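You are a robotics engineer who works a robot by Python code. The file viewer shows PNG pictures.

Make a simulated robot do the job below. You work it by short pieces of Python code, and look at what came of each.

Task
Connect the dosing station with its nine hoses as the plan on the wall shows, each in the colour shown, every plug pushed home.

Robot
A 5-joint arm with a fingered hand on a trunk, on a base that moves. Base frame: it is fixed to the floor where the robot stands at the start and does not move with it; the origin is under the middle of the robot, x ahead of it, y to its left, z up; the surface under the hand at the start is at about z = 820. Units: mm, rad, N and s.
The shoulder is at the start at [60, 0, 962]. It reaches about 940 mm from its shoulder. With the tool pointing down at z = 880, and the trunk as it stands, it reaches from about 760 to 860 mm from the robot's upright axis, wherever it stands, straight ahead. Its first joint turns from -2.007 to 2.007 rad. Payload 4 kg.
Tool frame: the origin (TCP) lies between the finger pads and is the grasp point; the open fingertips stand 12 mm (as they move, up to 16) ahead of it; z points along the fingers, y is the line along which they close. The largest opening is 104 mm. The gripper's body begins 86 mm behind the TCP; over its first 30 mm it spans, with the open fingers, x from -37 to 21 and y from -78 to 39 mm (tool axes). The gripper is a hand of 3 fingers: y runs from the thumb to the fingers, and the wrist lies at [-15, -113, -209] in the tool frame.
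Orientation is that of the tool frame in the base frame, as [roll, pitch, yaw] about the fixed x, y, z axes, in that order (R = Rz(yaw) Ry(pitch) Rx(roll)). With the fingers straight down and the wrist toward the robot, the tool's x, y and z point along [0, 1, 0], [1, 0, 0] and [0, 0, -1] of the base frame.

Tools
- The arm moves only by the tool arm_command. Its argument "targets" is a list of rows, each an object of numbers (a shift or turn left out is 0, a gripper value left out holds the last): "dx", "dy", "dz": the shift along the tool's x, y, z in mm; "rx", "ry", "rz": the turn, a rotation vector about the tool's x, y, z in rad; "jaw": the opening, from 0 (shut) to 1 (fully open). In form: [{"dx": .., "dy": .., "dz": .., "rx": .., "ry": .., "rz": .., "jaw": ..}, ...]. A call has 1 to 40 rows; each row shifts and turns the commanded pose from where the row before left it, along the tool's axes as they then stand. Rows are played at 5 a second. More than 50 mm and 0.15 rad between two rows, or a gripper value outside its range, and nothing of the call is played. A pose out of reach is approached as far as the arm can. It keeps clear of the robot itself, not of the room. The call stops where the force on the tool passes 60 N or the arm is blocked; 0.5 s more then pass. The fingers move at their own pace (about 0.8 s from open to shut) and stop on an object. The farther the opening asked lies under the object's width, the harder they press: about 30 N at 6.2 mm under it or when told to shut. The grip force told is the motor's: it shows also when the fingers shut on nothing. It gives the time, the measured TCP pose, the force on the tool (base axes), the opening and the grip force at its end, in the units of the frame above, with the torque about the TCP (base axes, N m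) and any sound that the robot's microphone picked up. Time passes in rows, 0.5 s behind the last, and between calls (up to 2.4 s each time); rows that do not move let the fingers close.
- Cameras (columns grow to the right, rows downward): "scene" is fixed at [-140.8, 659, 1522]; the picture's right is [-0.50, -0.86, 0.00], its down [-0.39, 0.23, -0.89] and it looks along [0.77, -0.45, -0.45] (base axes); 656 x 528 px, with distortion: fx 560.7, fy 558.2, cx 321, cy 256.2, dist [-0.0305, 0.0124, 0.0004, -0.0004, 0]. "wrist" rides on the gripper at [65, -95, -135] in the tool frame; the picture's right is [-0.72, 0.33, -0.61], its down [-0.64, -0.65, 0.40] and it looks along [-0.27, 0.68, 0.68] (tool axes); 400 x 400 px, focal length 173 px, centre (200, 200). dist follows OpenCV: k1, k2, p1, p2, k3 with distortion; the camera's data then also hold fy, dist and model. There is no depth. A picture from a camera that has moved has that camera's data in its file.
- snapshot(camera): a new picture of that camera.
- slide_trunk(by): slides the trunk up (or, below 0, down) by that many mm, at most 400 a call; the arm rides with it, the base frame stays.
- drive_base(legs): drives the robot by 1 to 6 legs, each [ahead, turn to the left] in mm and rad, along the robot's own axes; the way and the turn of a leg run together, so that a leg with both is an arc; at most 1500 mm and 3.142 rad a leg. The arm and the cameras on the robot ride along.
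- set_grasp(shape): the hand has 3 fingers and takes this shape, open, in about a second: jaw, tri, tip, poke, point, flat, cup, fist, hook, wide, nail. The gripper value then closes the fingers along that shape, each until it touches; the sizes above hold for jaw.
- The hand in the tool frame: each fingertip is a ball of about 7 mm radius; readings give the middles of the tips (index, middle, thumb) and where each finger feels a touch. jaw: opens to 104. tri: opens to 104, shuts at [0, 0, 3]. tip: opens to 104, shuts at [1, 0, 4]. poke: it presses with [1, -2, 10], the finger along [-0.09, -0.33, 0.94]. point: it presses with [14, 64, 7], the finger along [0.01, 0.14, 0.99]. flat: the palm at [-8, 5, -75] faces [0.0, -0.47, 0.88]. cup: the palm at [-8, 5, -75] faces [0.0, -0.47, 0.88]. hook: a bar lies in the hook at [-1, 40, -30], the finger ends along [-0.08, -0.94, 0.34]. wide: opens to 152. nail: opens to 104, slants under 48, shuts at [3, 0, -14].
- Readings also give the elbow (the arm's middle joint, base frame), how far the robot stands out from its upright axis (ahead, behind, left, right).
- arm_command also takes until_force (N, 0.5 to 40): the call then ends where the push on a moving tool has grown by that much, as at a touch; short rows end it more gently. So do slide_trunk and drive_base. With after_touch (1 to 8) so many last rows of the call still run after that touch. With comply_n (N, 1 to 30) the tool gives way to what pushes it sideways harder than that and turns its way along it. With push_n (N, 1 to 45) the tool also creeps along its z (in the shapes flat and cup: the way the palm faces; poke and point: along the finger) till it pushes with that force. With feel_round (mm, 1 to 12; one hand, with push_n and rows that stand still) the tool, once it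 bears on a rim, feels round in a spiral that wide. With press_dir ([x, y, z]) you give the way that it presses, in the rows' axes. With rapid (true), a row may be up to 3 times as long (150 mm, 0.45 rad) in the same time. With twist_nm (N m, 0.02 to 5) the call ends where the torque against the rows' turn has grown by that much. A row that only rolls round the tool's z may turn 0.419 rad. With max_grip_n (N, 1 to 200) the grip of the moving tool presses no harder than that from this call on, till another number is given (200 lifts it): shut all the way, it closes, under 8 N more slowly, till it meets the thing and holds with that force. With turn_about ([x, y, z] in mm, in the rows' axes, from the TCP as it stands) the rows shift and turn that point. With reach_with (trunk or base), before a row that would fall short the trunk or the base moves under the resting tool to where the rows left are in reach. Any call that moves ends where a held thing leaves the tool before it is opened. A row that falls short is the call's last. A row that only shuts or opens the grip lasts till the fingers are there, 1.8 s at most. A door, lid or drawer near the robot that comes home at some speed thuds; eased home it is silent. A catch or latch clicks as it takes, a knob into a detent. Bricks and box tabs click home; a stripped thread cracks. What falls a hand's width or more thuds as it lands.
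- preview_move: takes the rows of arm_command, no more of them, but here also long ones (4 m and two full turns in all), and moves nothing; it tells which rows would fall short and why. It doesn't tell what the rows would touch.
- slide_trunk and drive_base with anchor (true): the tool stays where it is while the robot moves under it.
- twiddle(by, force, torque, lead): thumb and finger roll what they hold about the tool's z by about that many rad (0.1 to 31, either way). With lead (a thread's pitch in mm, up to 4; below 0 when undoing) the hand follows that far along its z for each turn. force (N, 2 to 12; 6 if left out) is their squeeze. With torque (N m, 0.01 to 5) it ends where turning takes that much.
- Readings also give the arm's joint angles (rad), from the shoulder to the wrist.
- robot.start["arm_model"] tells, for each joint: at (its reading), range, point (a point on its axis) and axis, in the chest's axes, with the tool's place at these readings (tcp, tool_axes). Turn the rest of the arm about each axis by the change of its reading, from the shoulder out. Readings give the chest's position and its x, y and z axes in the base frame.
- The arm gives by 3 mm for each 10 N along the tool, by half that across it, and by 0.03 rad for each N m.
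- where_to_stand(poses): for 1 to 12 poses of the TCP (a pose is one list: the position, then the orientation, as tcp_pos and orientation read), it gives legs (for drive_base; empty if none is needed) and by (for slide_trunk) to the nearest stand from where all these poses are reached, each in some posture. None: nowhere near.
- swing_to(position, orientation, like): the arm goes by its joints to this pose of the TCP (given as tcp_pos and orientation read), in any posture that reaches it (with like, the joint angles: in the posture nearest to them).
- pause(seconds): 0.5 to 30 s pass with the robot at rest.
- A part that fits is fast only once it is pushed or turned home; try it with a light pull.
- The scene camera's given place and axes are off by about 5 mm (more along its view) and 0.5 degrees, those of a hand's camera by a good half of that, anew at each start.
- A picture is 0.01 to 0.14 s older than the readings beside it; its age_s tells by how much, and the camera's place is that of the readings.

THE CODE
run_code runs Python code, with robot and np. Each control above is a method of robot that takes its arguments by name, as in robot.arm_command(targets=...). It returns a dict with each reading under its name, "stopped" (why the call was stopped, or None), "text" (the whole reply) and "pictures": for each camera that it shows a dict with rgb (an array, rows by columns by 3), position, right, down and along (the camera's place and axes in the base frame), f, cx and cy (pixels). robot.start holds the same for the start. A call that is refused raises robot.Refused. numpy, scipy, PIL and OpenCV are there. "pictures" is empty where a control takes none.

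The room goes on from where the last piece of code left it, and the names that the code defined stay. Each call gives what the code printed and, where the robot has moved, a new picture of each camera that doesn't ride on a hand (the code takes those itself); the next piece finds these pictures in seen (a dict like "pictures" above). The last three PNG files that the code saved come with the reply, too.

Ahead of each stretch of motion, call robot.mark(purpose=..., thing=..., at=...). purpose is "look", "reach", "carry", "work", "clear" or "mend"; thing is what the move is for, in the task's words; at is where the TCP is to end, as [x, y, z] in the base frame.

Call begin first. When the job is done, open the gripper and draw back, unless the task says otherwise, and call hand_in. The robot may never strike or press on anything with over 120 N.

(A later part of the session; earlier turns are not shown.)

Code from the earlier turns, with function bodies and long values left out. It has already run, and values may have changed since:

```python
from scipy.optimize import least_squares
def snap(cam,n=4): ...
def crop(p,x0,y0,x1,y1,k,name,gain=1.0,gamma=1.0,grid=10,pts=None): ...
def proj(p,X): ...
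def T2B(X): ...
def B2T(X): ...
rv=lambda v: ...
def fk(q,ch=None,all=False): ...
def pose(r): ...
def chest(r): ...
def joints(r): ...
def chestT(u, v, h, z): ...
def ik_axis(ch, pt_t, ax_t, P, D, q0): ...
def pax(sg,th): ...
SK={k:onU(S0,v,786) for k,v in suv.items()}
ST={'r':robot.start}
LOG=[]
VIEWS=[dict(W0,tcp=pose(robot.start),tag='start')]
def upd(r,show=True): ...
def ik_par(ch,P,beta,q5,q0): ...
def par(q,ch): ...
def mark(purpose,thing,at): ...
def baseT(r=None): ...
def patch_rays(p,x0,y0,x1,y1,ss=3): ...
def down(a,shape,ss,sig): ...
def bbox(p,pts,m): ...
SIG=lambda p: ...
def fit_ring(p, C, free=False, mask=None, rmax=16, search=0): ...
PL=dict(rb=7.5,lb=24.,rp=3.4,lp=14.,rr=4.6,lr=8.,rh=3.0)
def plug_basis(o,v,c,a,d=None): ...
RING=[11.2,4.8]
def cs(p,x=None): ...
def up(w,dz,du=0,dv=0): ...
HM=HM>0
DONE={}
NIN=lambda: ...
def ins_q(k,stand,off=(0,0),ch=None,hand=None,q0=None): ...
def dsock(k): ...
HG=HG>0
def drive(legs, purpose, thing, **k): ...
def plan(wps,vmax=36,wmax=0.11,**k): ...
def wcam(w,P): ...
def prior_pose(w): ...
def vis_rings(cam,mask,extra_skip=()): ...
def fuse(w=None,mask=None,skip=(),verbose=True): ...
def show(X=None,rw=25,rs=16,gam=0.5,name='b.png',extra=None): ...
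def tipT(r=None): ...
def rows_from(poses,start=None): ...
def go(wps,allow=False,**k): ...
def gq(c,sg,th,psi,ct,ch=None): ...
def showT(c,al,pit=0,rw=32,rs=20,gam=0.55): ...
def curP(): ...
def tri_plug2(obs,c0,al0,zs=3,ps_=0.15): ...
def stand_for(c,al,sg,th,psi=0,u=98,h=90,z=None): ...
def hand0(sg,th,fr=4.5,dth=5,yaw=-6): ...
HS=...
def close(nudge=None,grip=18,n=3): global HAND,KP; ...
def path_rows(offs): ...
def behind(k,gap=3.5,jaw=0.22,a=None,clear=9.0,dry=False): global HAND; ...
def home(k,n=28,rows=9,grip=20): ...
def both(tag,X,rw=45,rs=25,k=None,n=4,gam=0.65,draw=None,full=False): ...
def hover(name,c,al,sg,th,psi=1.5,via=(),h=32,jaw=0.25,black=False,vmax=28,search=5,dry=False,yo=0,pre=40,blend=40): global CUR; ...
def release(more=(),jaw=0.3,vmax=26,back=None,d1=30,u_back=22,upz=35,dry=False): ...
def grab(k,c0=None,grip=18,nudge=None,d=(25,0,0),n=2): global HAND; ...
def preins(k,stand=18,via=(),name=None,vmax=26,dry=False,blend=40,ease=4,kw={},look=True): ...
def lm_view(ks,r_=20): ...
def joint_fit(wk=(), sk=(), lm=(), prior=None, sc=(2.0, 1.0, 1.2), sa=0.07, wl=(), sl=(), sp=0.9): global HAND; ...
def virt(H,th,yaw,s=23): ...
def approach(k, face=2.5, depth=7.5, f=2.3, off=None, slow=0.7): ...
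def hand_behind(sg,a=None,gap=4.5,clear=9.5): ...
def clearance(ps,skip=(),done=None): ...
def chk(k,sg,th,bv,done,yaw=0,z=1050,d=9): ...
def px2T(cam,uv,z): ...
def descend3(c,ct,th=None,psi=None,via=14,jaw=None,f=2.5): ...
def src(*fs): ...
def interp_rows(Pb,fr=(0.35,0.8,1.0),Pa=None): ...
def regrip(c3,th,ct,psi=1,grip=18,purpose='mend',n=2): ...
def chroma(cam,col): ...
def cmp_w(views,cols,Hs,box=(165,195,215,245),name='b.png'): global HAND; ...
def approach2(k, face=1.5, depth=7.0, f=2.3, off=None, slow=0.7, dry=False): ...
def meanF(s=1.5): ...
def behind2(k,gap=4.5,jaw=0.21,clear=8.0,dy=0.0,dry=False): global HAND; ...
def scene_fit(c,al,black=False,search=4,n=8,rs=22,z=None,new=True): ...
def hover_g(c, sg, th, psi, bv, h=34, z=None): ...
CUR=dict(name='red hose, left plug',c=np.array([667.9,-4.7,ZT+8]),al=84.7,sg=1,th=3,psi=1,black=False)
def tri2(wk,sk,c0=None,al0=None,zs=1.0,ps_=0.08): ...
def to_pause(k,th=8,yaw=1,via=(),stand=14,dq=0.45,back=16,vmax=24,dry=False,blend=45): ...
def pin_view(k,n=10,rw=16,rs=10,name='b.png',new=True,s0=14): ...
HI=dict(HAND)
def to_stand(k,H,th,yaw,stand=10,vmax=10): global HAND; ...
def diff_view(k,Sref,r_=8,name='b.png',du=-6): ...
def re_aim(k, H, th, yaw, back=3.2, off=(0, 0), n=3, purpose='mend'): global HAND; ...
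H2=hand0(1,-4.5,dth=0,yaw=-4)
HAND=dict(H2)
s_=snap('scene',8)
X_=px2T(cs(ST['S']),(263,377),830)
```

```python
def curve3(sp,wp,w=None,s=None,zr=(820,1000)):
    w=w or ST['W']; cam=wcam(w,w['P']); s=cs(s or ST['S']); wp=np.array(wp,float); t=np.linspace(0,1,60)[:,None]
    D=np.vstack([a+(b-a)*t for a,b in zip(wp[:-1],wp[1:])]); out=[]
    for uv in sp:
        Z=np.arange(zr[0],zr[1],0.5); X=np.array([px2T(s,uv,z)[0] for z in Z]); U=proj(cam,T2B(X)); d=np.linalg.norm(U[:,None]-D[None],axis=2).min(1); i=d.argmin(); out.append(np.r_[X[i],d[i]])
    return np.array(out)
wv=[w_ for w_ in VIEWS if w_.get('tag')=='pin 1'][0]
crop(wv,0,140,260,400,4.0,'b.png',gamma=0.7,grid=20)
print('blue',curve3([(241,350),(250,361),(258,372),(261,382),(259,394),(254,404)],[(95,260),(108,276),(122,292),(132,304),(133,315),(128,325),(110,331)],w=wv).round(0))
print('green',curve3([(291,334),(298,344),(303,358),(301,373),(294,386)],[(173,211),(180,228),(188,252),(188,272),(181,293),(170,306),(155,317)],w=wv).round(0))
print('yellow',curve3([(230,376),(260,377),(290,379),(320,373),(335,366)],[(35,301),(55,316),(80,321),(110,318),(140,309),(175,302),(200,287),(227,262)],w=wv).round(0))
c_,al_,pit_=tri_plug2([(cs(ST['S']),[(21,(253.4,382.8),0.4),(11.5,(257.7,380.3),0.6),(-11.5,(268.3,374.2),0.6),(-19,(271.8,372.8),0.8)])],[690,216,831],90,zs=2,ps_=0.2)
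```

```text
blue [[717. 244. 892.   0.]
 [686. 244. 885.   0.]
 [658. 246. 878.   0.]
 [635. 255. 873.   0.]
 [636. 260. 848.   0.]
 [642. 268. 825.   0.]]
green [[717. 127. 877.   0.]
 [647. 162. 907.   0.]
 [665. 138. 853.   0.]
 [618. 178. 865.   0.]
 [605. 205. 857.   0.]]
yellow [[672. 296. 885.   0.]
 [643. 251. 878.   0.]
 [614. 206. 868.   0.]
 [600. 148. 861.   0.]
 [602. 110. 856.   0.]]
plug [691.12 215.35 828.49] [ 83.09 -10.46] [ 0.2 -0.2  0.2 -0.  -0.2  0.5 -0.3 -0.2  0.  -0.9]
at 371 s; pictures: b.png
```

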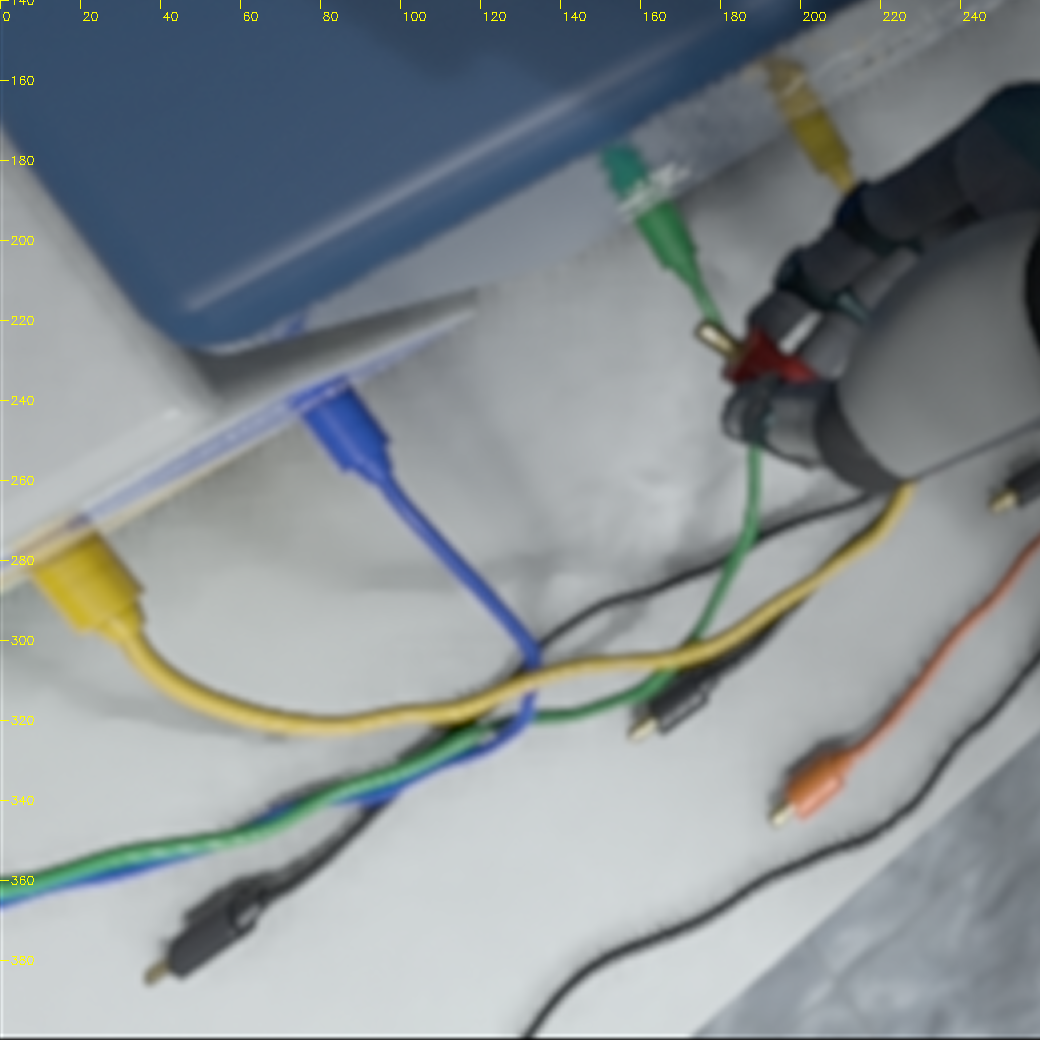

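```python
def poly(P,n=15):
    P=np.array(P,float); t=np.linspace(0,1,n)[:,None]; return np.vstack([a+(b-a)*t for a,b in zip(P[:-1],P[1:])])
HOSES=dict(blue=poly([[745,242,895],[717,244,892],[686,244,885],[658,246,878],[635,255,870],[610,290,850]]),green=poly([[745,122,880],[717,127,877],[665,138,868],[618,178,862],[605,205,855]]),yellow=poly([[720,318,893],[672,296,885],[643,251,878],[614,206,868],[600,148,861],[602,110,856],[650,55,865],[745,52,880]]))
def hose_clear(ps,H=None):
    out={}
    for p,R in ps:
        X=B2T(p+HS[:,:3]@R.T)
        for k,P in (H or HOSES).items():
            d=np.linalg.norm(X[:,None]-P[None],axis=2).min(1)-HS[:,3]-2.5; i=int(d.argmin())
            if k not in out or d[i]<out[k][0]: out[k]=(round(float(d[i]),1),i)
    return out
for th in (0,-3,-6):
    for al in (85,92):
        v_,g_=stand_for([690,215],al,1,th,1,u=99); ch_=chestT(99,v_,89.7,1049); P_=fk(g_[0],ch_); print(th,al,round(v_),hose_clear([P_]),clearance([P_]))
for bv in (60,100,140): print(bv,end=' '); chk('1',1,8,bv,DONE,yaw=-1.5)
```

```text
0 85 193 {'blue': (8.8, 11), 'green': (41.5, 10), 'yellow': (14.6, 10)} {'plug GLASS': (6.7, 6)}
0 92 121 {'blue': (7.0, 6), 'green': (39.3, 10), 'yellow': (16.3, 10)} {'plug GLASS': (3.5, 6)}
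-3 85 237 {'blue': (5.6, 11), 'green': (42.5, 10), 'yellow': (13.4, 10)} {'plug GLASS': (2.7, 6)}
-3 92 164 {'blue': (3.3, 6), 'green': (40.0, 10), 'yellow': (14.9, 10)} {'plug GLASS': (-0.4, 6)}
-6 85 281 {'blue': (2.3, 6), 'green': (43.5, 10), 'yellow': (12.3, 10)} {'plug GLASS': (-1.1, 6)}
-6 92 207 {'blue': (-0.1, 6), 'green': (40.8, 10), 'yellow': (13.5, 10)} {'plug GLASS': (-4.0, 6)}
60 1 1 [1.62 0.77 1.1  1.18 1.63] roll 37 {'dos': (0.4, 11)}
100 1 1 [1.68 0.78 1.08 1.19 1.56] roll 37 {'dos': (0.4, 11)}
140 1 1 [1.75 0.8  1.04 1.21 1.5 ] roll 36 {'dos': (0.4, 11)}
at 371 s; pictures: none, as the robot has not moved
```

```python
g0_=par(joints(ST['r']),chest(ST['r'])); g_=up(hover_g([689,207],1,-2,1,185,h=72),0,-3)
wp_=[up(g0_,0,-45),up(g_,35,0,40),g_]; qs_,ps_=plan(wp_,vmax=28); print(clearance(ps_),hose_clear(ps_))
mark('mend','red hose, left plug (fell)',g_[:3]); r=go(wp_,jaw=0.24,vmax=28,kw=dict(max_grip_n=20))
r=drive([[185-baseT()[1],0]],'mend','red hose, left plug (fell)')
CUR=dict(name='red hose, left plug',c=np.array([690,215,830.]),al=85,sg=1,th=-2,psi=1,black=False)
both('pre red L',T2B(CUR['c']),full=True,n=8,rw=22,rs=16); p,R=fuse(mask=HM)
```

```text
hand yaw 87.8 q [ 1.65  0.48  1.86  0.14 -0.06]
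{'dos': (12.0, 11)} {'blue': (124.2, 8), 'green': (67.6, 0), 'yellow': (59.6, 1)}
23 rows max 21.9 0.101 every row is in reach
t 376.1 stop None tcpT [684.97 -39.15 902.6 ] F_T [-1.3  0.1 -0.8] Tq [-0.01  0.02 -0.01] w 23.9 gf 0.0 tips [[6.7, 19.1, 4.0], [-11.4, 20.6, 4.0], [-0.7, -21.1, 3.2]] q [ 1.65  0.48  1.87  0.12 -0.06] base [ 99.12 -63.71] 89.7 cz 1048.8 {"joints allow a turn about the tool's z of": [0.0, 0.0]}
  err [ 0.74 -0.55 -1.32] [-1.3 -5.2  2.8]
t 378.0 stop None tcpT [684.77 213.15 903.2 ] F_T [ 0.02  0.1  -0.1 ] Tq [ 0.03  0.01 -0.01] w 23.9 gf 0.0 tips [[6.7, 19.1, 4.0], [-11.4, 20.6, 4.0], [-0.7, -21.1, 3.2]] q [ 1.65  0.48  1.87  0.12 -0.06] base [103.81 188.84] 89.9 cz 1049.3 {}
planned [ 101.29  185.     89.66 1048.8 ] got [ 101.87  186.11   89.98 1049.3 ]
fuse [] shift [0. 0. 0.] res [] vs reading [ 0.92 -0.91 -0.69]
at 378 s; pictures: scene, b.png, a.png
```

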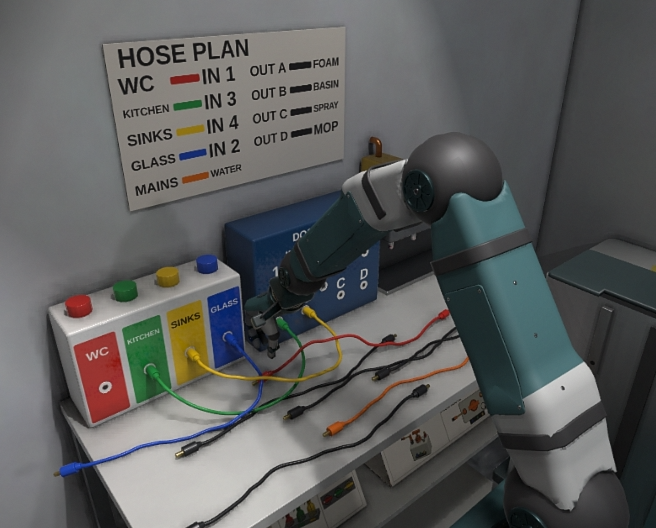

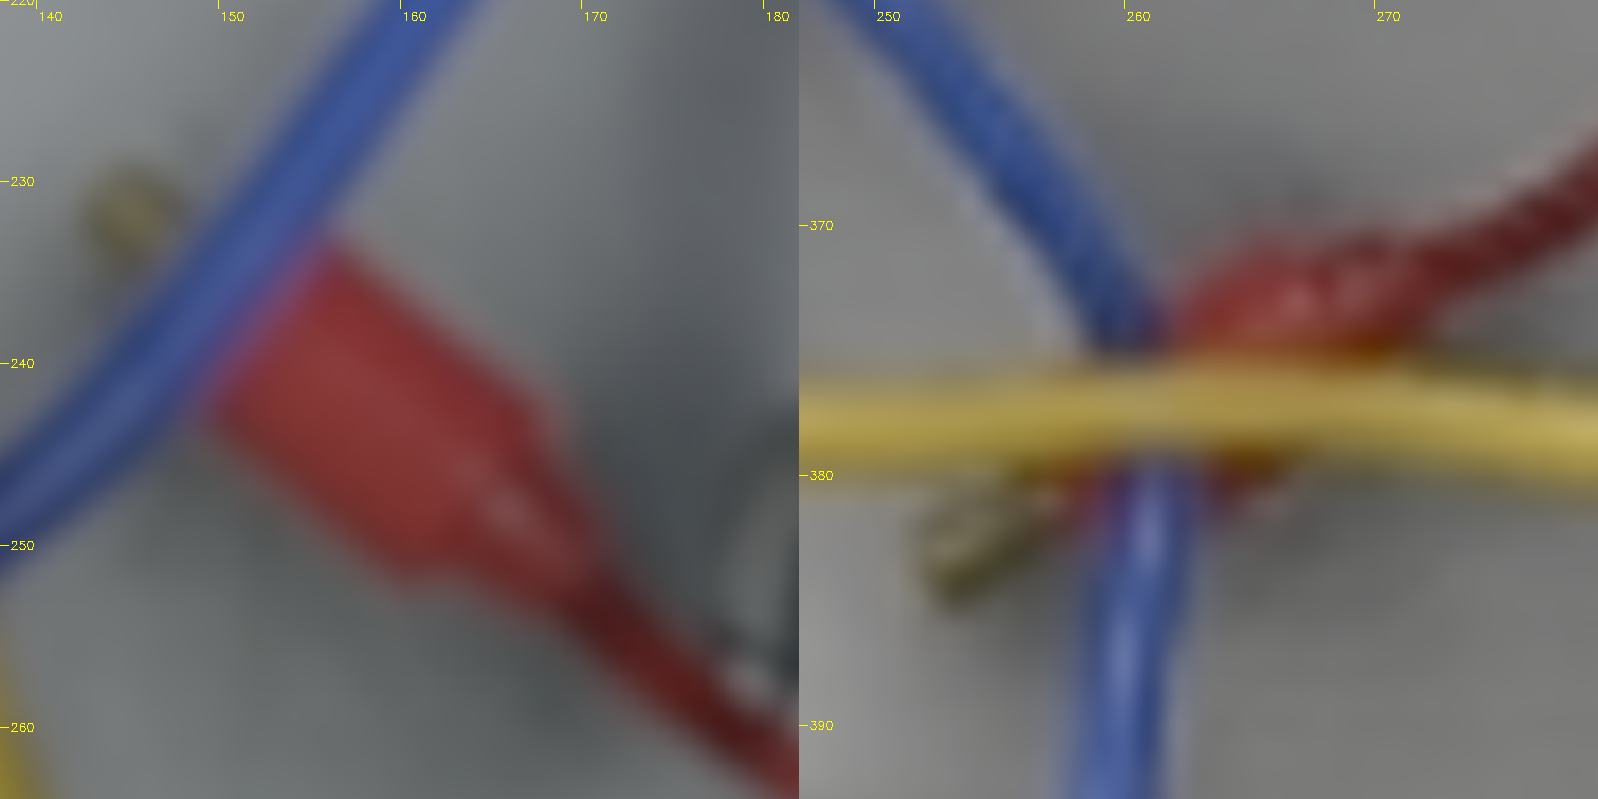

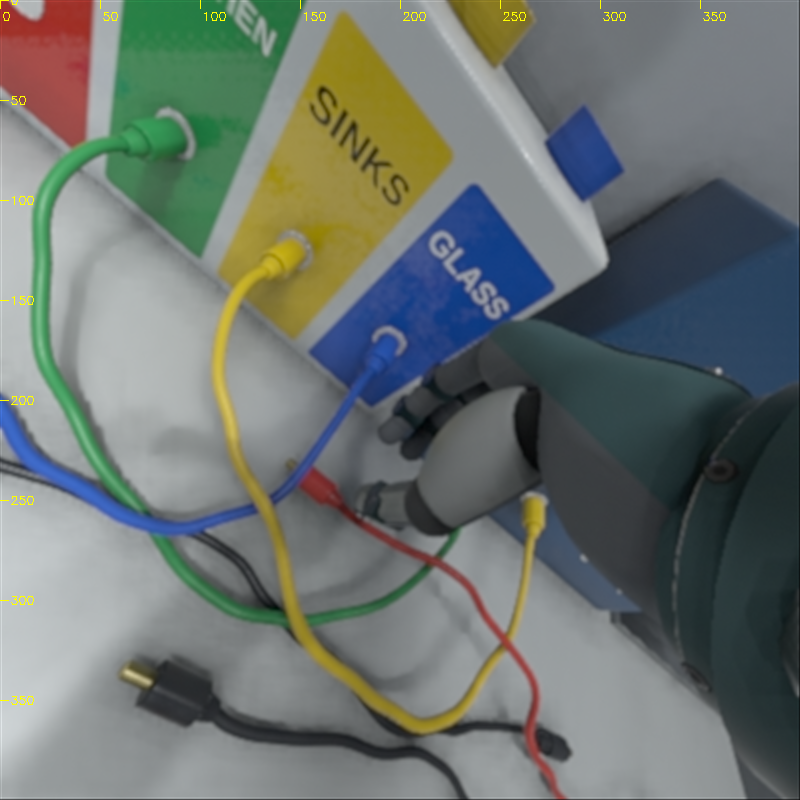

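```python
def fit_seated(cam,k,mask=None,gap=None):
    C=T2B(SK[k]); n=NIN(); a_=np.linspace(0,2*np.pi,16); ring=T2B(SK[k]+np.c_[0*a_,np.cos(a_),np.sin(a_)]*15)
    x0,y0,x1,y1=bbox(cam,np.vstack([ring,ring-n*24]),2); ss=3; v,sh=patch_rays(cam,x0,y0,x1,y1,ss); o=np.array(cam['position'],float)
    img=cam['rgb'][y0:y1,x0:x1].reshape(-1,3); d=dict(PL,lb=22.0,lp=3.3,rr=4.4,rb=7.8)
    def bas(x):
        Cc=C+T2B([0,x[0],x[1]]); B,_=plug_basis(o,v,Cc-n*(11.6+(x[2] if len(x)>2 else 0)),n,d); hit=B[:,0]
        Pp=o+v*(((Cc-o)@n)/(v@n))[:,None]; rr=np.linalg.norm(Pp-Cc,axis=1)
        return np.c_[B[:,:4],np.clip((RING[0]-rr)/0.8+.5,0,1)*(1-hit)],rr,hit
    x=np.zeros(2 if gap is None else 3); B,rr,hit=bas(x); B2,_=plug_basis(o,v,C-n*11.6,n,dict(d,rb=10,rr=0.1,rh=0.1,lb=23))
    ok=down(((rr<14.5)|(B2[:,0]>0))[:,None]*1.,sh,ss,0.01).ravel()>0.5
    if mask is not None: ok&=mask[y0:y1,x0:x1].ravel()
    def res(x):
        A=np.c_[np.ones(len(img)),down(bas(x)[0],sh,ss,SIG(cam)).reshape(len(img),-1)][ok]; co=np.linalg.lstsq(A,img[ok],rcond=None)[0]; return (A@co-img[ok]).ravel()
    for it in range(8):
        r0=res(x); J=np.stack([(res(x+e*0.5)-res(x-e*0.5)) for e in np.eye(len(x))],1); wt=1/np.sqrt(1+(r0/15)**2)
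        dx=np.clip(-np.linalg.lstsq(J*wt[:,None],r0*wt,rcond=None)[0],-1.5,1.5); x=x+dx
        if abs(dx).max()<0.04: break
    X=SK[k]+[0,x[0],x[1]]; return X,proj(cam,T2B(X))[0],float(np.sqrt(np.mean(r0**2))),x
def fuse2(w=None,mask=None,skip=(),verbose=True):
    w=w or ST['W']; mask=HG if mask is None else mask; Pp=prior_pose(w); cam=wcam(w,Pp); ob=[]; t=np.linspace(0,2*np.pi,16); info=[]
    for k in vis_rings(cam,mask,skip):
        try: X,uv,e,_=fit_ring(cam,SK[k],mask=mask)
        except Exception: continue
        if 1e-3<np.linalg.norm(X-SK[k])<7: ob.append((k,uv,0.25))
    for k in DONE:
        if k in skip: continue
        X=T2B(SK[k]+np.c_[0*t,np.cos(t),np.sin(t)]*12); X=np.vstack([X,X-NIN()*22])
        if ((X-cam['position'])@cam['along']).min()<20: continue
        uv=proj(cam,X).round().astype(int); dd=T2B(SK[k])-cam['position']
        if uv.min()<5 or uv.max()>394 or mask[uv[:,1],uv[:,0]].mean()<0.8 or (dd@NIN())/np.linalg.norm(dd)<0.15: continue
        try: X,uv,e,x=fit_seated(cam,k,mask)
        except Exception as ex: continue
        info.append((k,x.round(1).tolist(),round(e,1)))
        if np.linalg.norm(x)<6: ob.append((k,uv,0.4))
    def un(x): return Pp[0]+x[:3],rv(x[3:]*1e-3)@Pp[1]
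    def f(x):
        c=wcam(w,un(x)); return np.r_[x[:3]/0.7,x[3:]/1.5,np.concatenate([(proj(c,T2B(SK[k]))[0]-uv)/sg for k,uv,sg in ob]) if ob else []]
    s_=least_squares(f,np.zeros(6),loss='soft_l1',f_scale=1.5); P=un(s_.x); w['P']=P; w['rings']=ob
    if verbose: print('fuse',[k for k,_,_ in ob],'shift',B2T(s_.x[:3]),'res/sg',s_.fun[6:].round(1),'vs reading',B2T(P[0]-w['tcp'][0]),info)
    return P
# check on a view that had free rings as well
wv=[w_ for w_ in VIEWS if w_.get('tag')=='pre red L'][0]
for k_ in '34': print(k_,fit_seated(wcam(wv,wv['P']),k_,HM)[2:],fit_seated(wcam(wv,wv['P']),k_,HM,gap=0)[2:])
fuse2(mask=HM); lm_view(['KITCHEN','SINKS','GLASS'],r_=16)
c_,al_,pit_=tri2([(21,(145.3,232.0),0.5),(-11.5,(164.0,246.6),0.6),(0,(157.6,241.6),0.8),(-19,(168.5,251.2),1.0)],[(21,(253.5,382.6),0.4),(-11.5,(268.0,374.0),0.7),(-19,(271.8,372.6),0.9)],zs=3,ps_=0.25)
```

```text
3 (7.601786869162502, array([0.45, 0.1 ])) (6.9789792525035725, array([0.3 , 0.4 , 1.38]))
4 (8.160138983654049, array([0.15, 0.03])) (7.564009644439148, array([0.16, 0.57, 2.02]))
fuse ['GLASS', 'KITCHEN', 'SINKS'] shift [-0.09 -0.54  0.4 ] res/sg [ 0.1  0.8 -0.3 -0.2  0.8 -0.2] vs reading [ 0.82 -1.45 -0.29] [('GLASS', [1.0, -0.0], 6.3), ('KITCHEN', [0.4, -0.4], 10.4), ('SINKS', [0.8, -0.8], 10.6)]
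plug [687.55 218.06 831.61] [83.85 -7.66] [-0.3  0.   1.1  0.9  0.3  0.3  0.6 -0.7 -0.8  0.1  0.   1.3 -0.4  0.6  1.1 -0.5]
at 378 s; pictures: c.png, b.png
```

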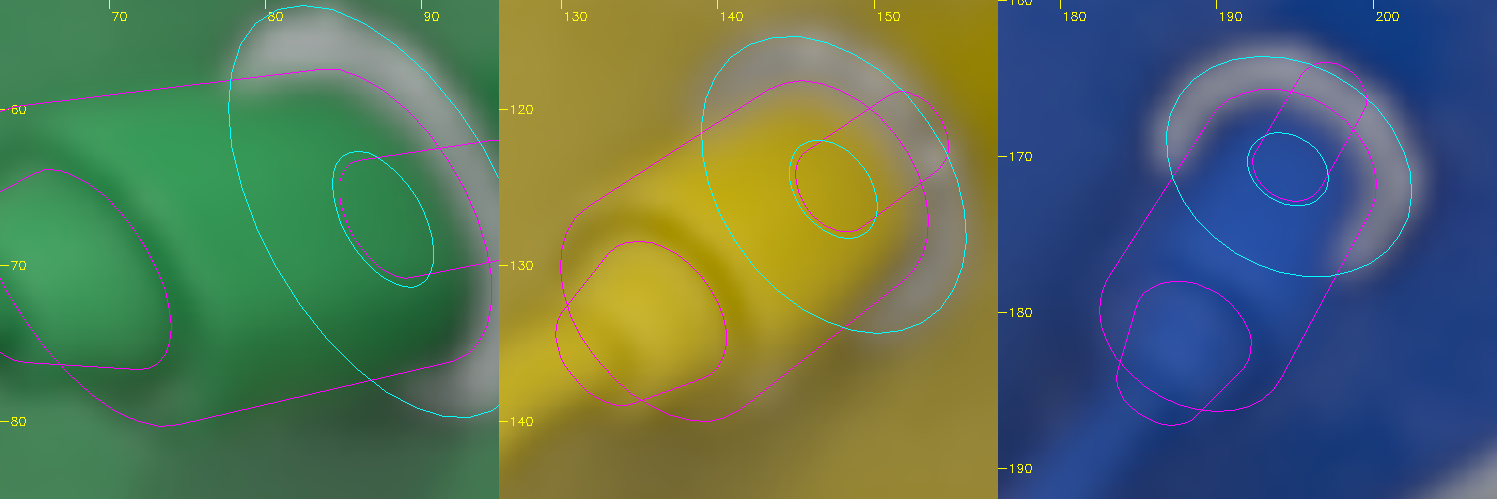

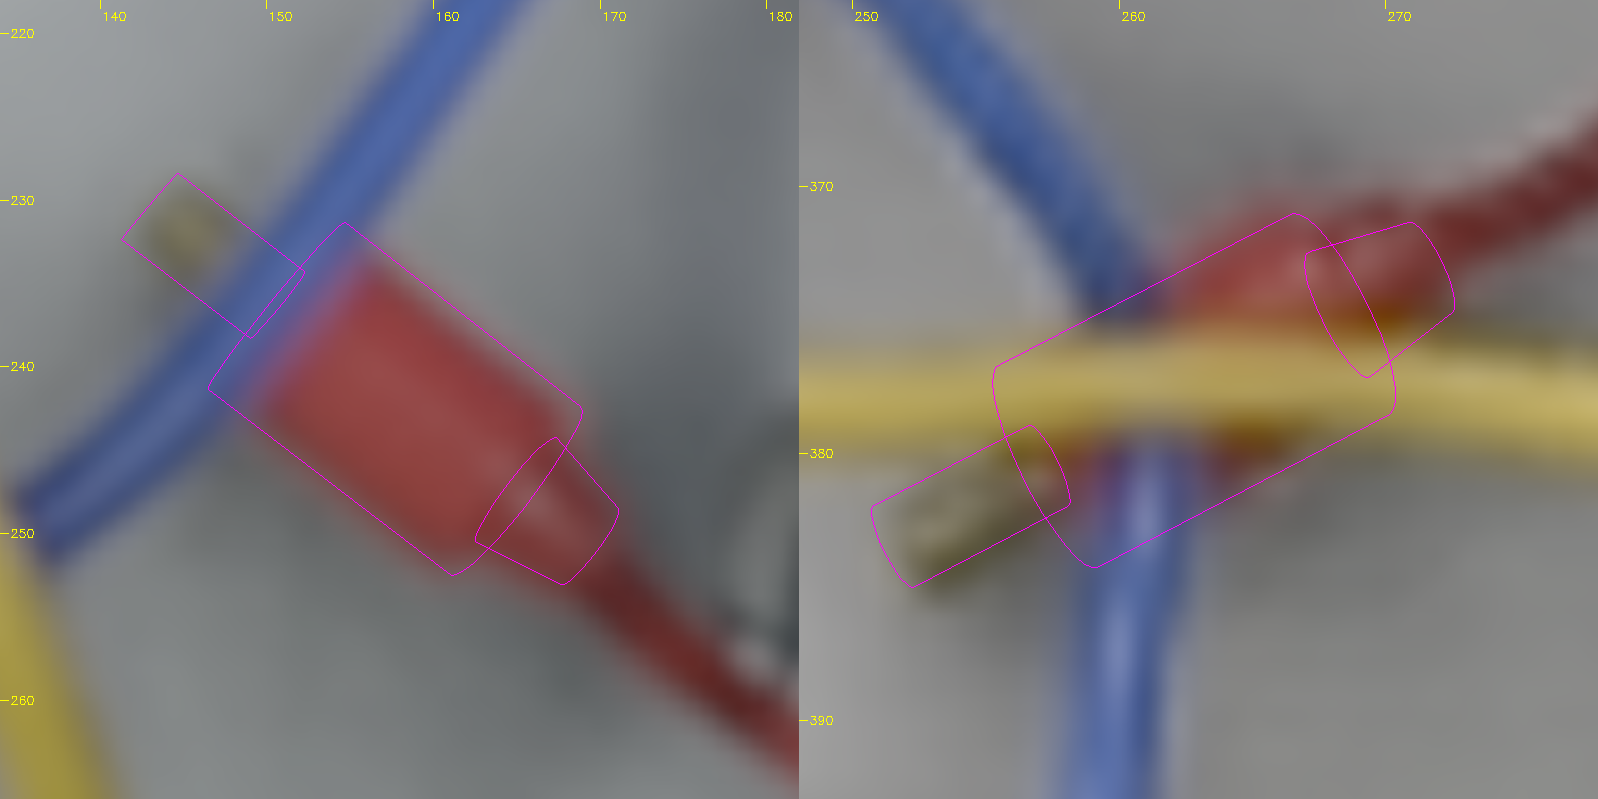

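```python
def descend4(c,ct,th=None,psi=None,via=16,jaw=None,f=2.5,purpose='reach',vmax=12,viad=(0,0),dry=False):
    sg=CUR['sg']; th=CUR['th'] if th is None else th; psi=CUR['psi'] if psi is None else psi; CUR.update(c=np.array(c,float),th=th,psi=psi,ct=np.array(ct,float))
    ch=chest(ST['r']); q,e,al=gq(CUR['c'],sg,th,psi,np.array(ct,float),ch); assert e<0.05; g=par(q,ch); CUR['g']=g
    qs,ps=plan([up(g,via,*viad),up(g,3)],vmax=vmax,wmax=0.05,blend=6,ease=1.8)
    for z in (1.2,0): ps.append(fk(ik_par(ch,up(g,z)[:3],g[3],g[4],qs[-1])[0],ch))
    rows=rows_from(ps); print('hand yaw',round(al,1),'to',B2T(g[:3]),clearance(ps))
    if dry: return
    if jaw: rows[0]['jaw']=jaw
    mark(purpose,CUR['name'],g[:3]); r=upd(robot.arm_command(targets=rows,until_force=f)); both('down',T2B(CUR['c']),n=8); p,R=fuse2(mask=HM); print('plug in tool',R.T@(T2B(CUR['c'])-p),'want',ct); return r
CUR['al']=84; r=descend4([688.5,217.0,830.6],[-2.3,-0.5,3.0],th=-1,viad=(0,-3),via=25,purpose='mend'); showT(CUR['c'],84,-9,rw=22,rs=14)
```

```text
hand yaw 87.3 to [689.06 219.33 833.57] {'plug GLASS': (0.0, 6)}
t 381.6 stop None tcpT [690.06 219.21 832.9 ] F_T [0.46 0.33 0.6 ] Tq [-0.02 -0.01 -0.01] w 23.9 gf 0.1 tips [[6.7, 19.1, 4.0], [-11.4, 20.6, 4.0], [-0.7, -21.1, 3.2]] q [ 1.64  0.63  1.87 -0.02 -0.03] base [103.78 188.64] 89.9 cz 1049.3 {"joints allow a turn about the tool's z of": [0.0, 0.0]}
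fuse ['GLASS', 'SINKS'] shift [ 0.16 -0.29  0.76] res/sg [-0.   0.4  0.5 -0.5] vs reading [-0.16  0.16  0.39] [('GLASS', [0.4, -0.7], 8.0), ('SINKS', [0.4, -1.2], 12.4)]
plug in tool [-2.4  -1.33  2.7 ] want [-2.3, -0.5, 3.0]
at 382 s; pictures: scene, b.png
```

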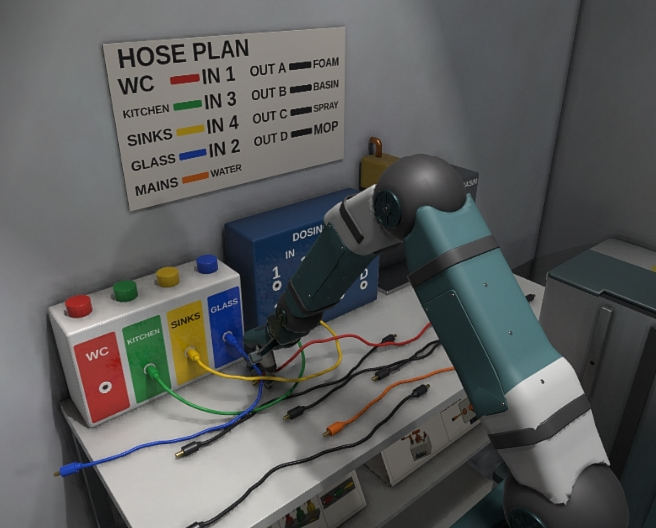

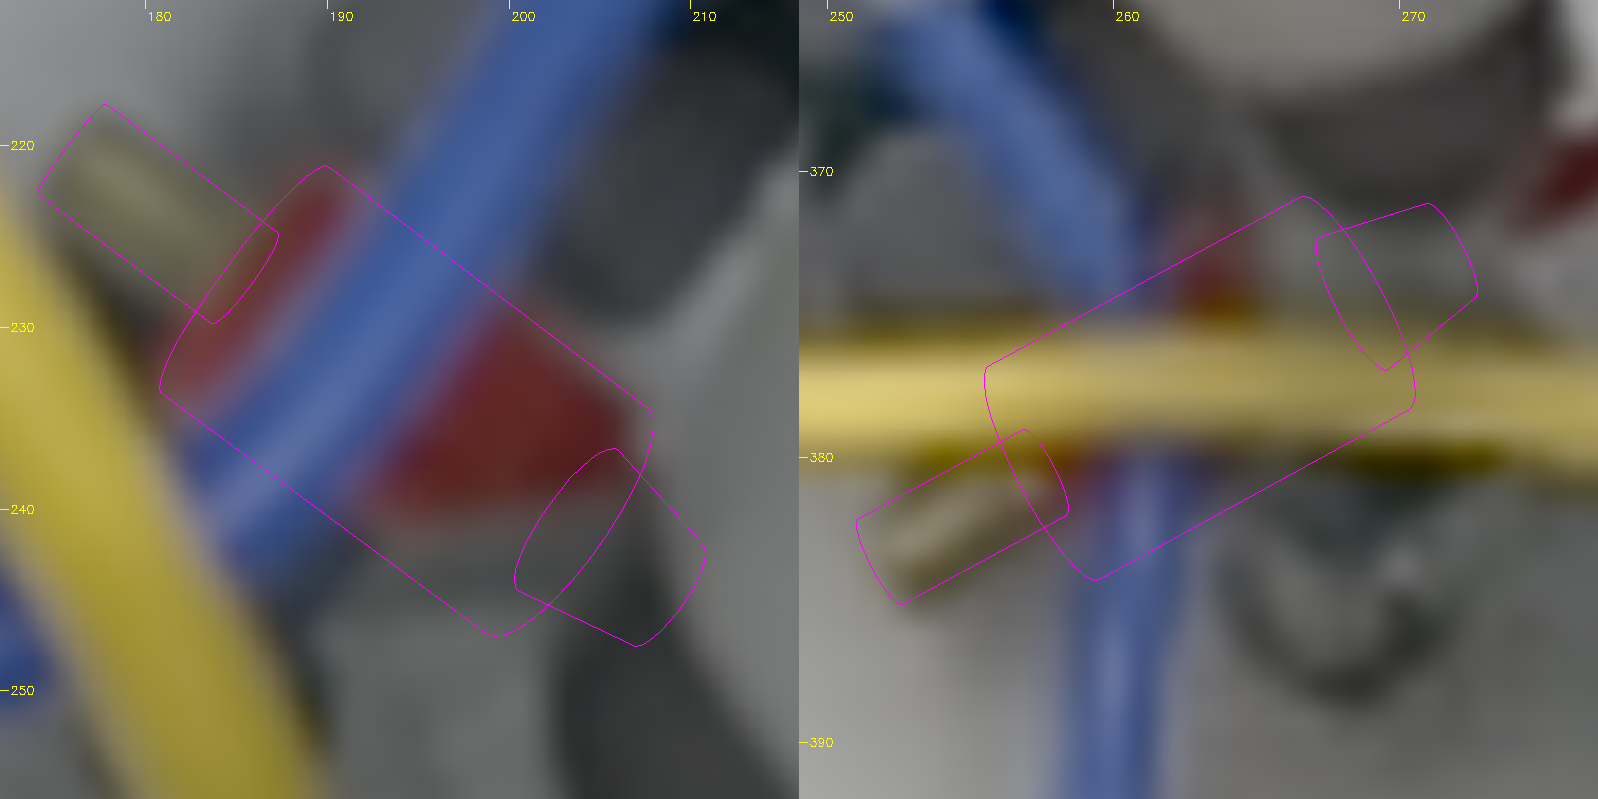

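```python
mark('mend',CUR['name'],pose(ST['r'])[0]); CUR['th']=8; r=close(nudge=(-0.4,0.7,-0.3),grip=23,n=2); HAND=dict(c=np.array([-2.3,-0.7,3.0]),a=pax(1,8))
both('closed',T2B(CUR['c']),n=4); fuse2(); show(rw=22,rs=14)
```

```text
t 383.1 stop None tcpT [688.26 220.   833.1 ] F_T [-1.05 -0.24  0.1 ] Tq [-0.02  0.    0.01] w 14.6 gf 23.0 tips [[6.2, 14.0, 2.6], [-11.0, 10.4, 3.0], [-0.8, -13.7, 2.3]] q [ 1.64  0.63  1.88 -0.03 -0.03] base [103.78 188.64] 89.9 cz 1049.3 {'mean force': [0.14, -0.11, -0.07], 'touch': [[6.3, 10.1, 2.7], [-8.7, 6.3, 2.4], [-0.6, -8.0, 2.1]], "joints allow a turn about the tool's z of": [0.0, 0.0]}
tips T [702.58 225.49 830.68 698.18 208.47 830.47 674.58 219.81 830.54]
fuse ['GLASS', 'SINKS'] shift [0.05 0.03 0.52] res/sg [-0.1  0.5  0.3 -0.6] vs reading [0.8  0.25 0.53] [('GLASS', [0.1, -0.4], 7.4), ('SINKS', [-0.0, -0.8], 12.1)]
at 383 s; pictures: scene, b.png
```

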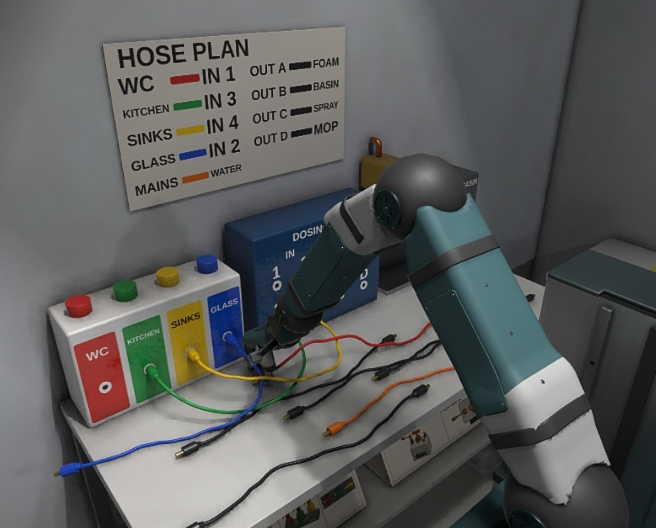

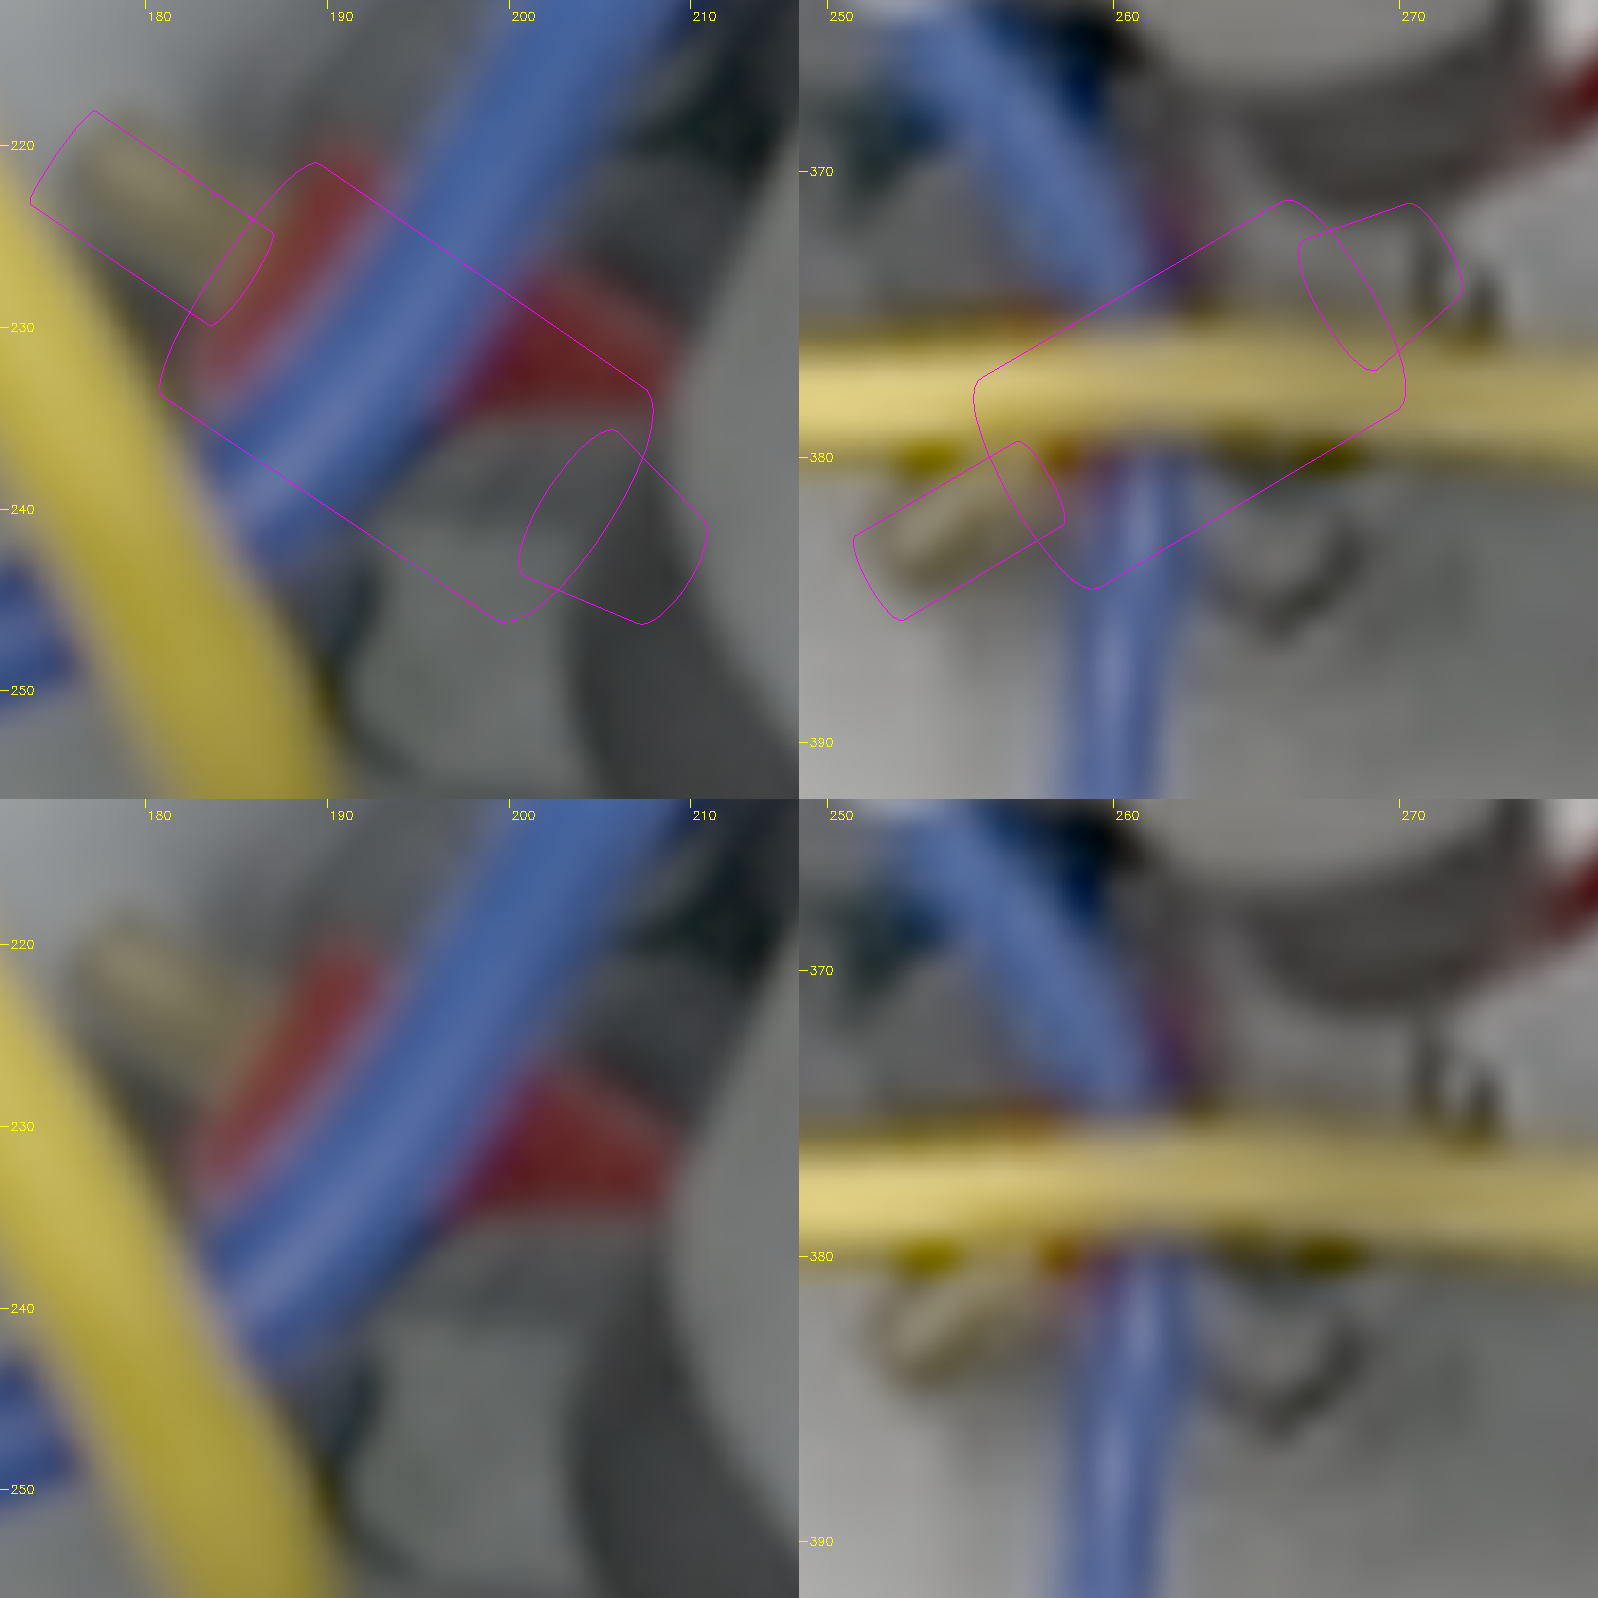

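```python
CUR['k']='1'; HAND=dict(c=np.array([-2.4,-0.7,1.0]),a=pax(1,11))
g0_=par(joints(ST['r']),chest(ST['r'])); mark('carry','red hose, left plug to IN 1',T2B(SK['1'])-NIN()*40)
r=go([up(g0_,25,-3,-12),up(g0_,85,-8,-32)],vmax=14,ease=3,blend=20)
pin_view('1',n=6,rw=22,rs=13,s0=6)
```

```text
10 rows max 12.5 0.008 every row is in reach
t 385.8 stop None tcpT [680.12 188.98 918.4 ] F_T [-0.69  0.11  1.1 ] Tq [0.   0.02 0.02] w 12.0 gf 16.4 tips [[6.2, 14.0, 2.6], [-9.4, 10.4, 4.8], [-0.2, -11.8, 2.0]] q [ 1.69  0.45  1.87  0.15 -0.03] base [103.78 188.64] 89.9 cz 1049.3 {'touch': [[5.7, 9.3, 3.6], [-7.8, 6.7, 0.8], [0.1, -8.3, 1.4]], "joints allow a turn about the tool's z of": [0.0, 0.0]}
  err [-1.2   0.62  1.  ] [-0.7  2.   2.7]
fuse [] shift [0. 0. 0.] res [] vs reading [ 0.45 -0.07 -0.8 ]
tip-socket [-86.02  89.69 -54.31] [ 84.   -11.98]
21 [178.87 222.4 ] 11.5 [186.48 227.27] 
21 [267.28 342.23] 11.5 [271.64 339.75]
at 386 s; pictures: scene, a.png, b.png
```

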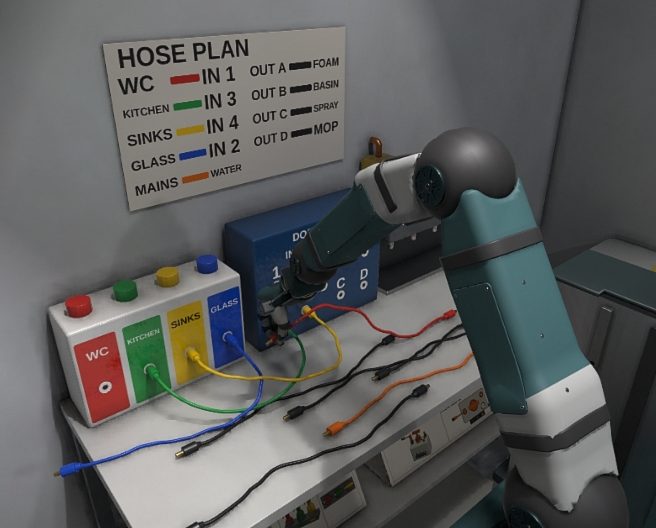

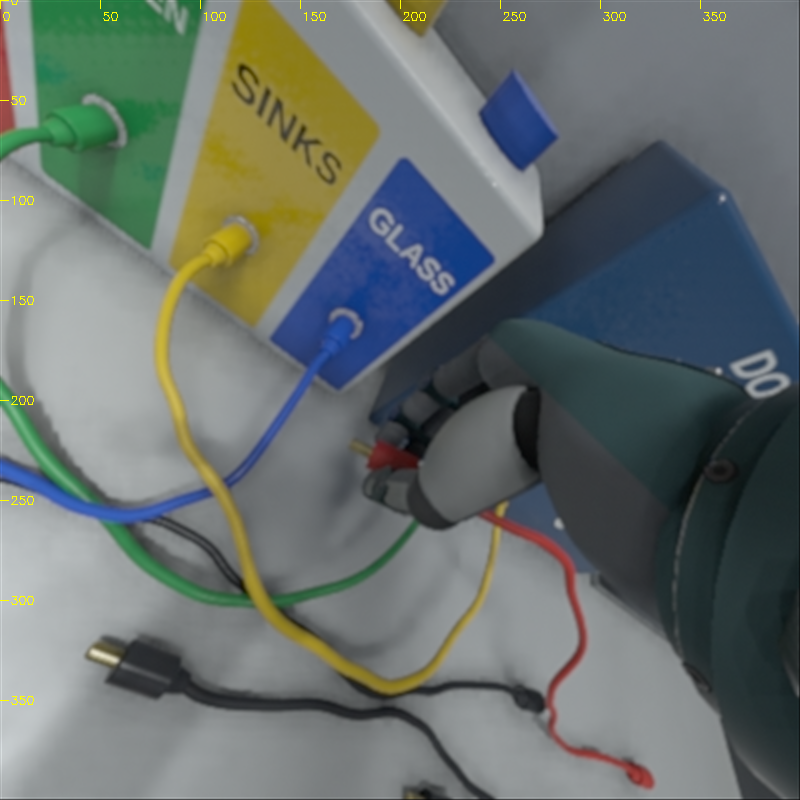

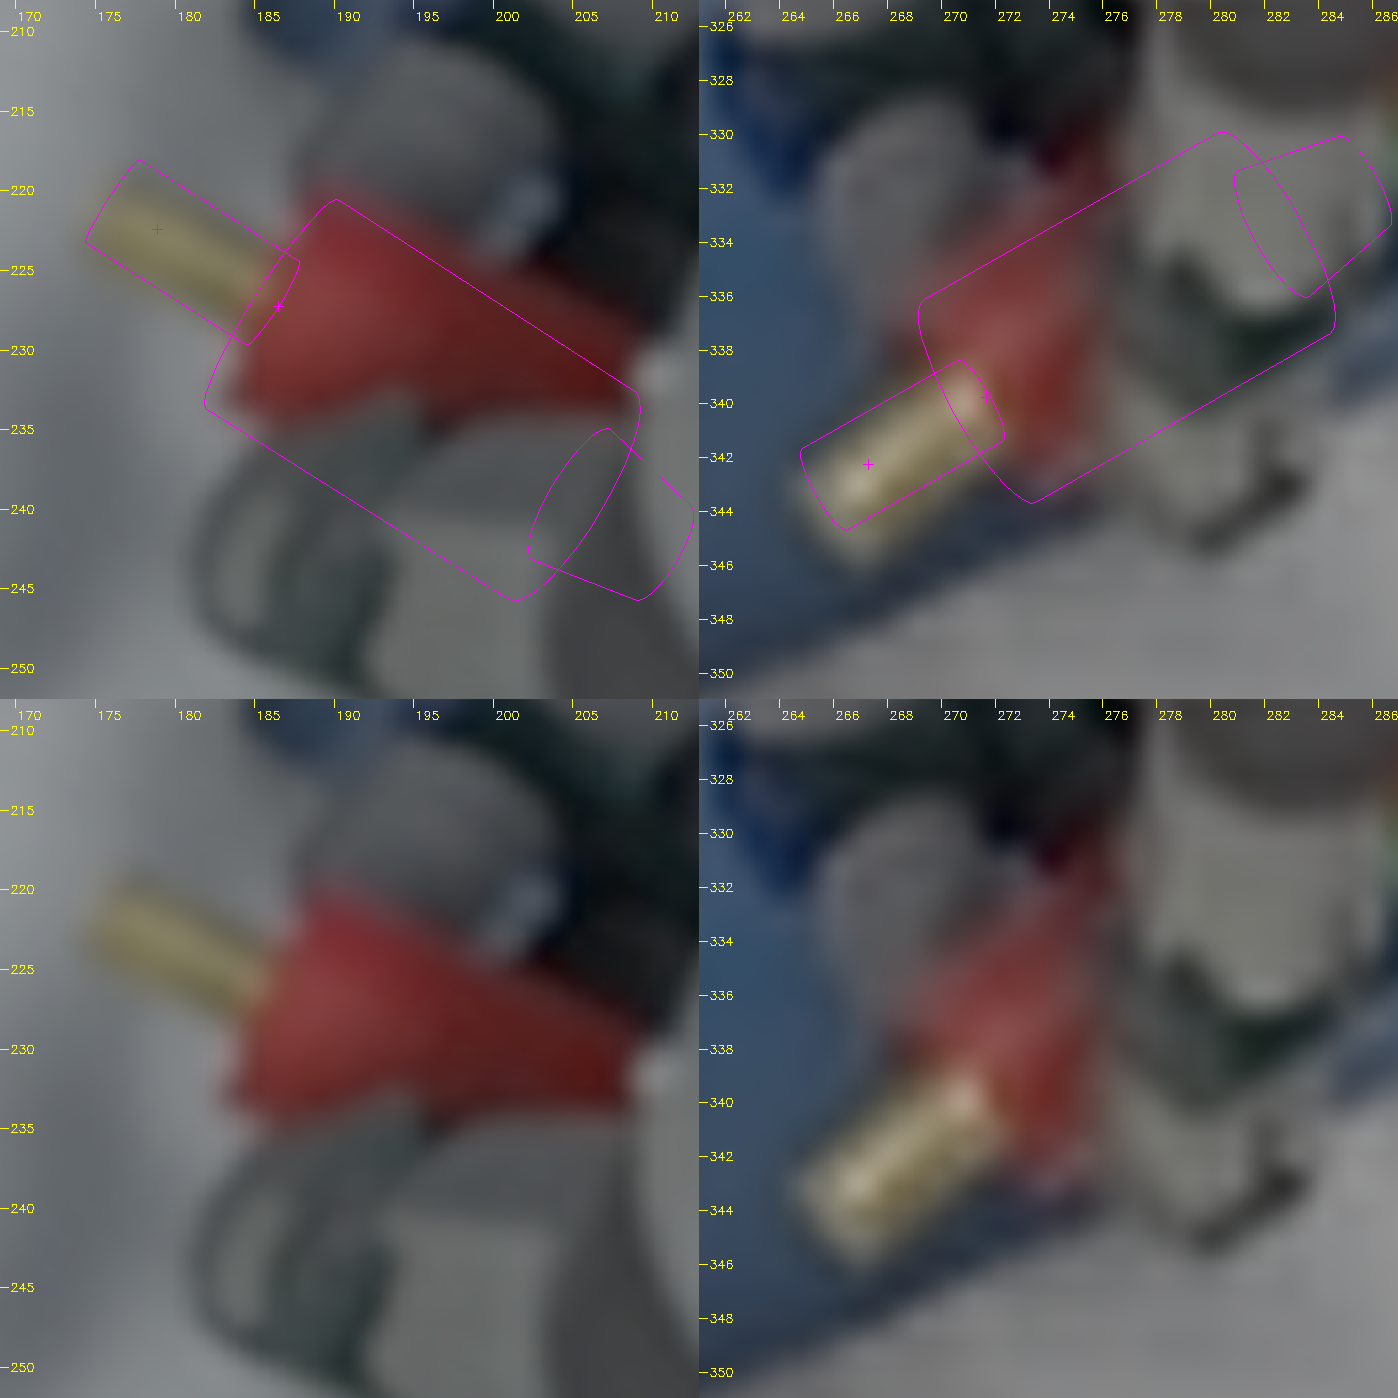

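```python
H0=dict(c=np.array([-2.0,-0.7,0.0]),a=hand0(1,22,dth=0,yaw=0)['a'])
joint_fit(wk=[(21,(177.8,222.7),0.35),(11.5,(185.9,226.3),0.5)],wl=[(-5,(201.0,232.5),0.8)],sk=[(21,(267.3,343.2),0.3),(11.5,(271.2,339.6),0.4)],prior=H0,sc=(2,1.0,2.5),sa=(0.08,0.2))
HI=dict(HAND); pin_view('1',new=False,rw=22,rs=13,s0=6)
for th in (18,24,28):
    try: q_=ins_q('1',-10,hand=virt(HI,th,0)); print(th,q_,clearance([fk(q_,chest(ST['r']))]),np.degrees(np.arcsin(-fk(q_,chest(ST['r']))[1][2,1])))
    except AssertionError as e_: print(th,e_)
```

```text
shift [-0.09 -0.17  0.03] c [-0.48 -0.11 -1.97] theta 26.4 yaw -0.4 res [-0.1  0.1  0.3  0.1 -0.5 -0.1 -0.2 -0.1  0.3] tip sd [1.74 1.2  1.72]
tip-socket [-85.68  89.11 -57.9 ] [ 84.14 -27.38]
tip-socket [-85.68  89.11 -57.9 ] [ 84.14 -27.38]
21 [177.76 222.72] 11.5 [186.03 226.35] 
21 [267.28 343.14] 11.5 [271.17 339.73] 
18 [1.81 0.7  1.25 0.94 1.52] {'dos': (-0.5, 0)} 34.83473012429017
24 [1.81 0.64 1.37 0.79 1.58] {'dos': (-0.6, 0)} 34.788116870139824
28 [1.81 0.61 1.45 0.69 1.63] {'dos': (-0.8, 0)} 34.96638129182368
at 386 s; pictures: b.png
```

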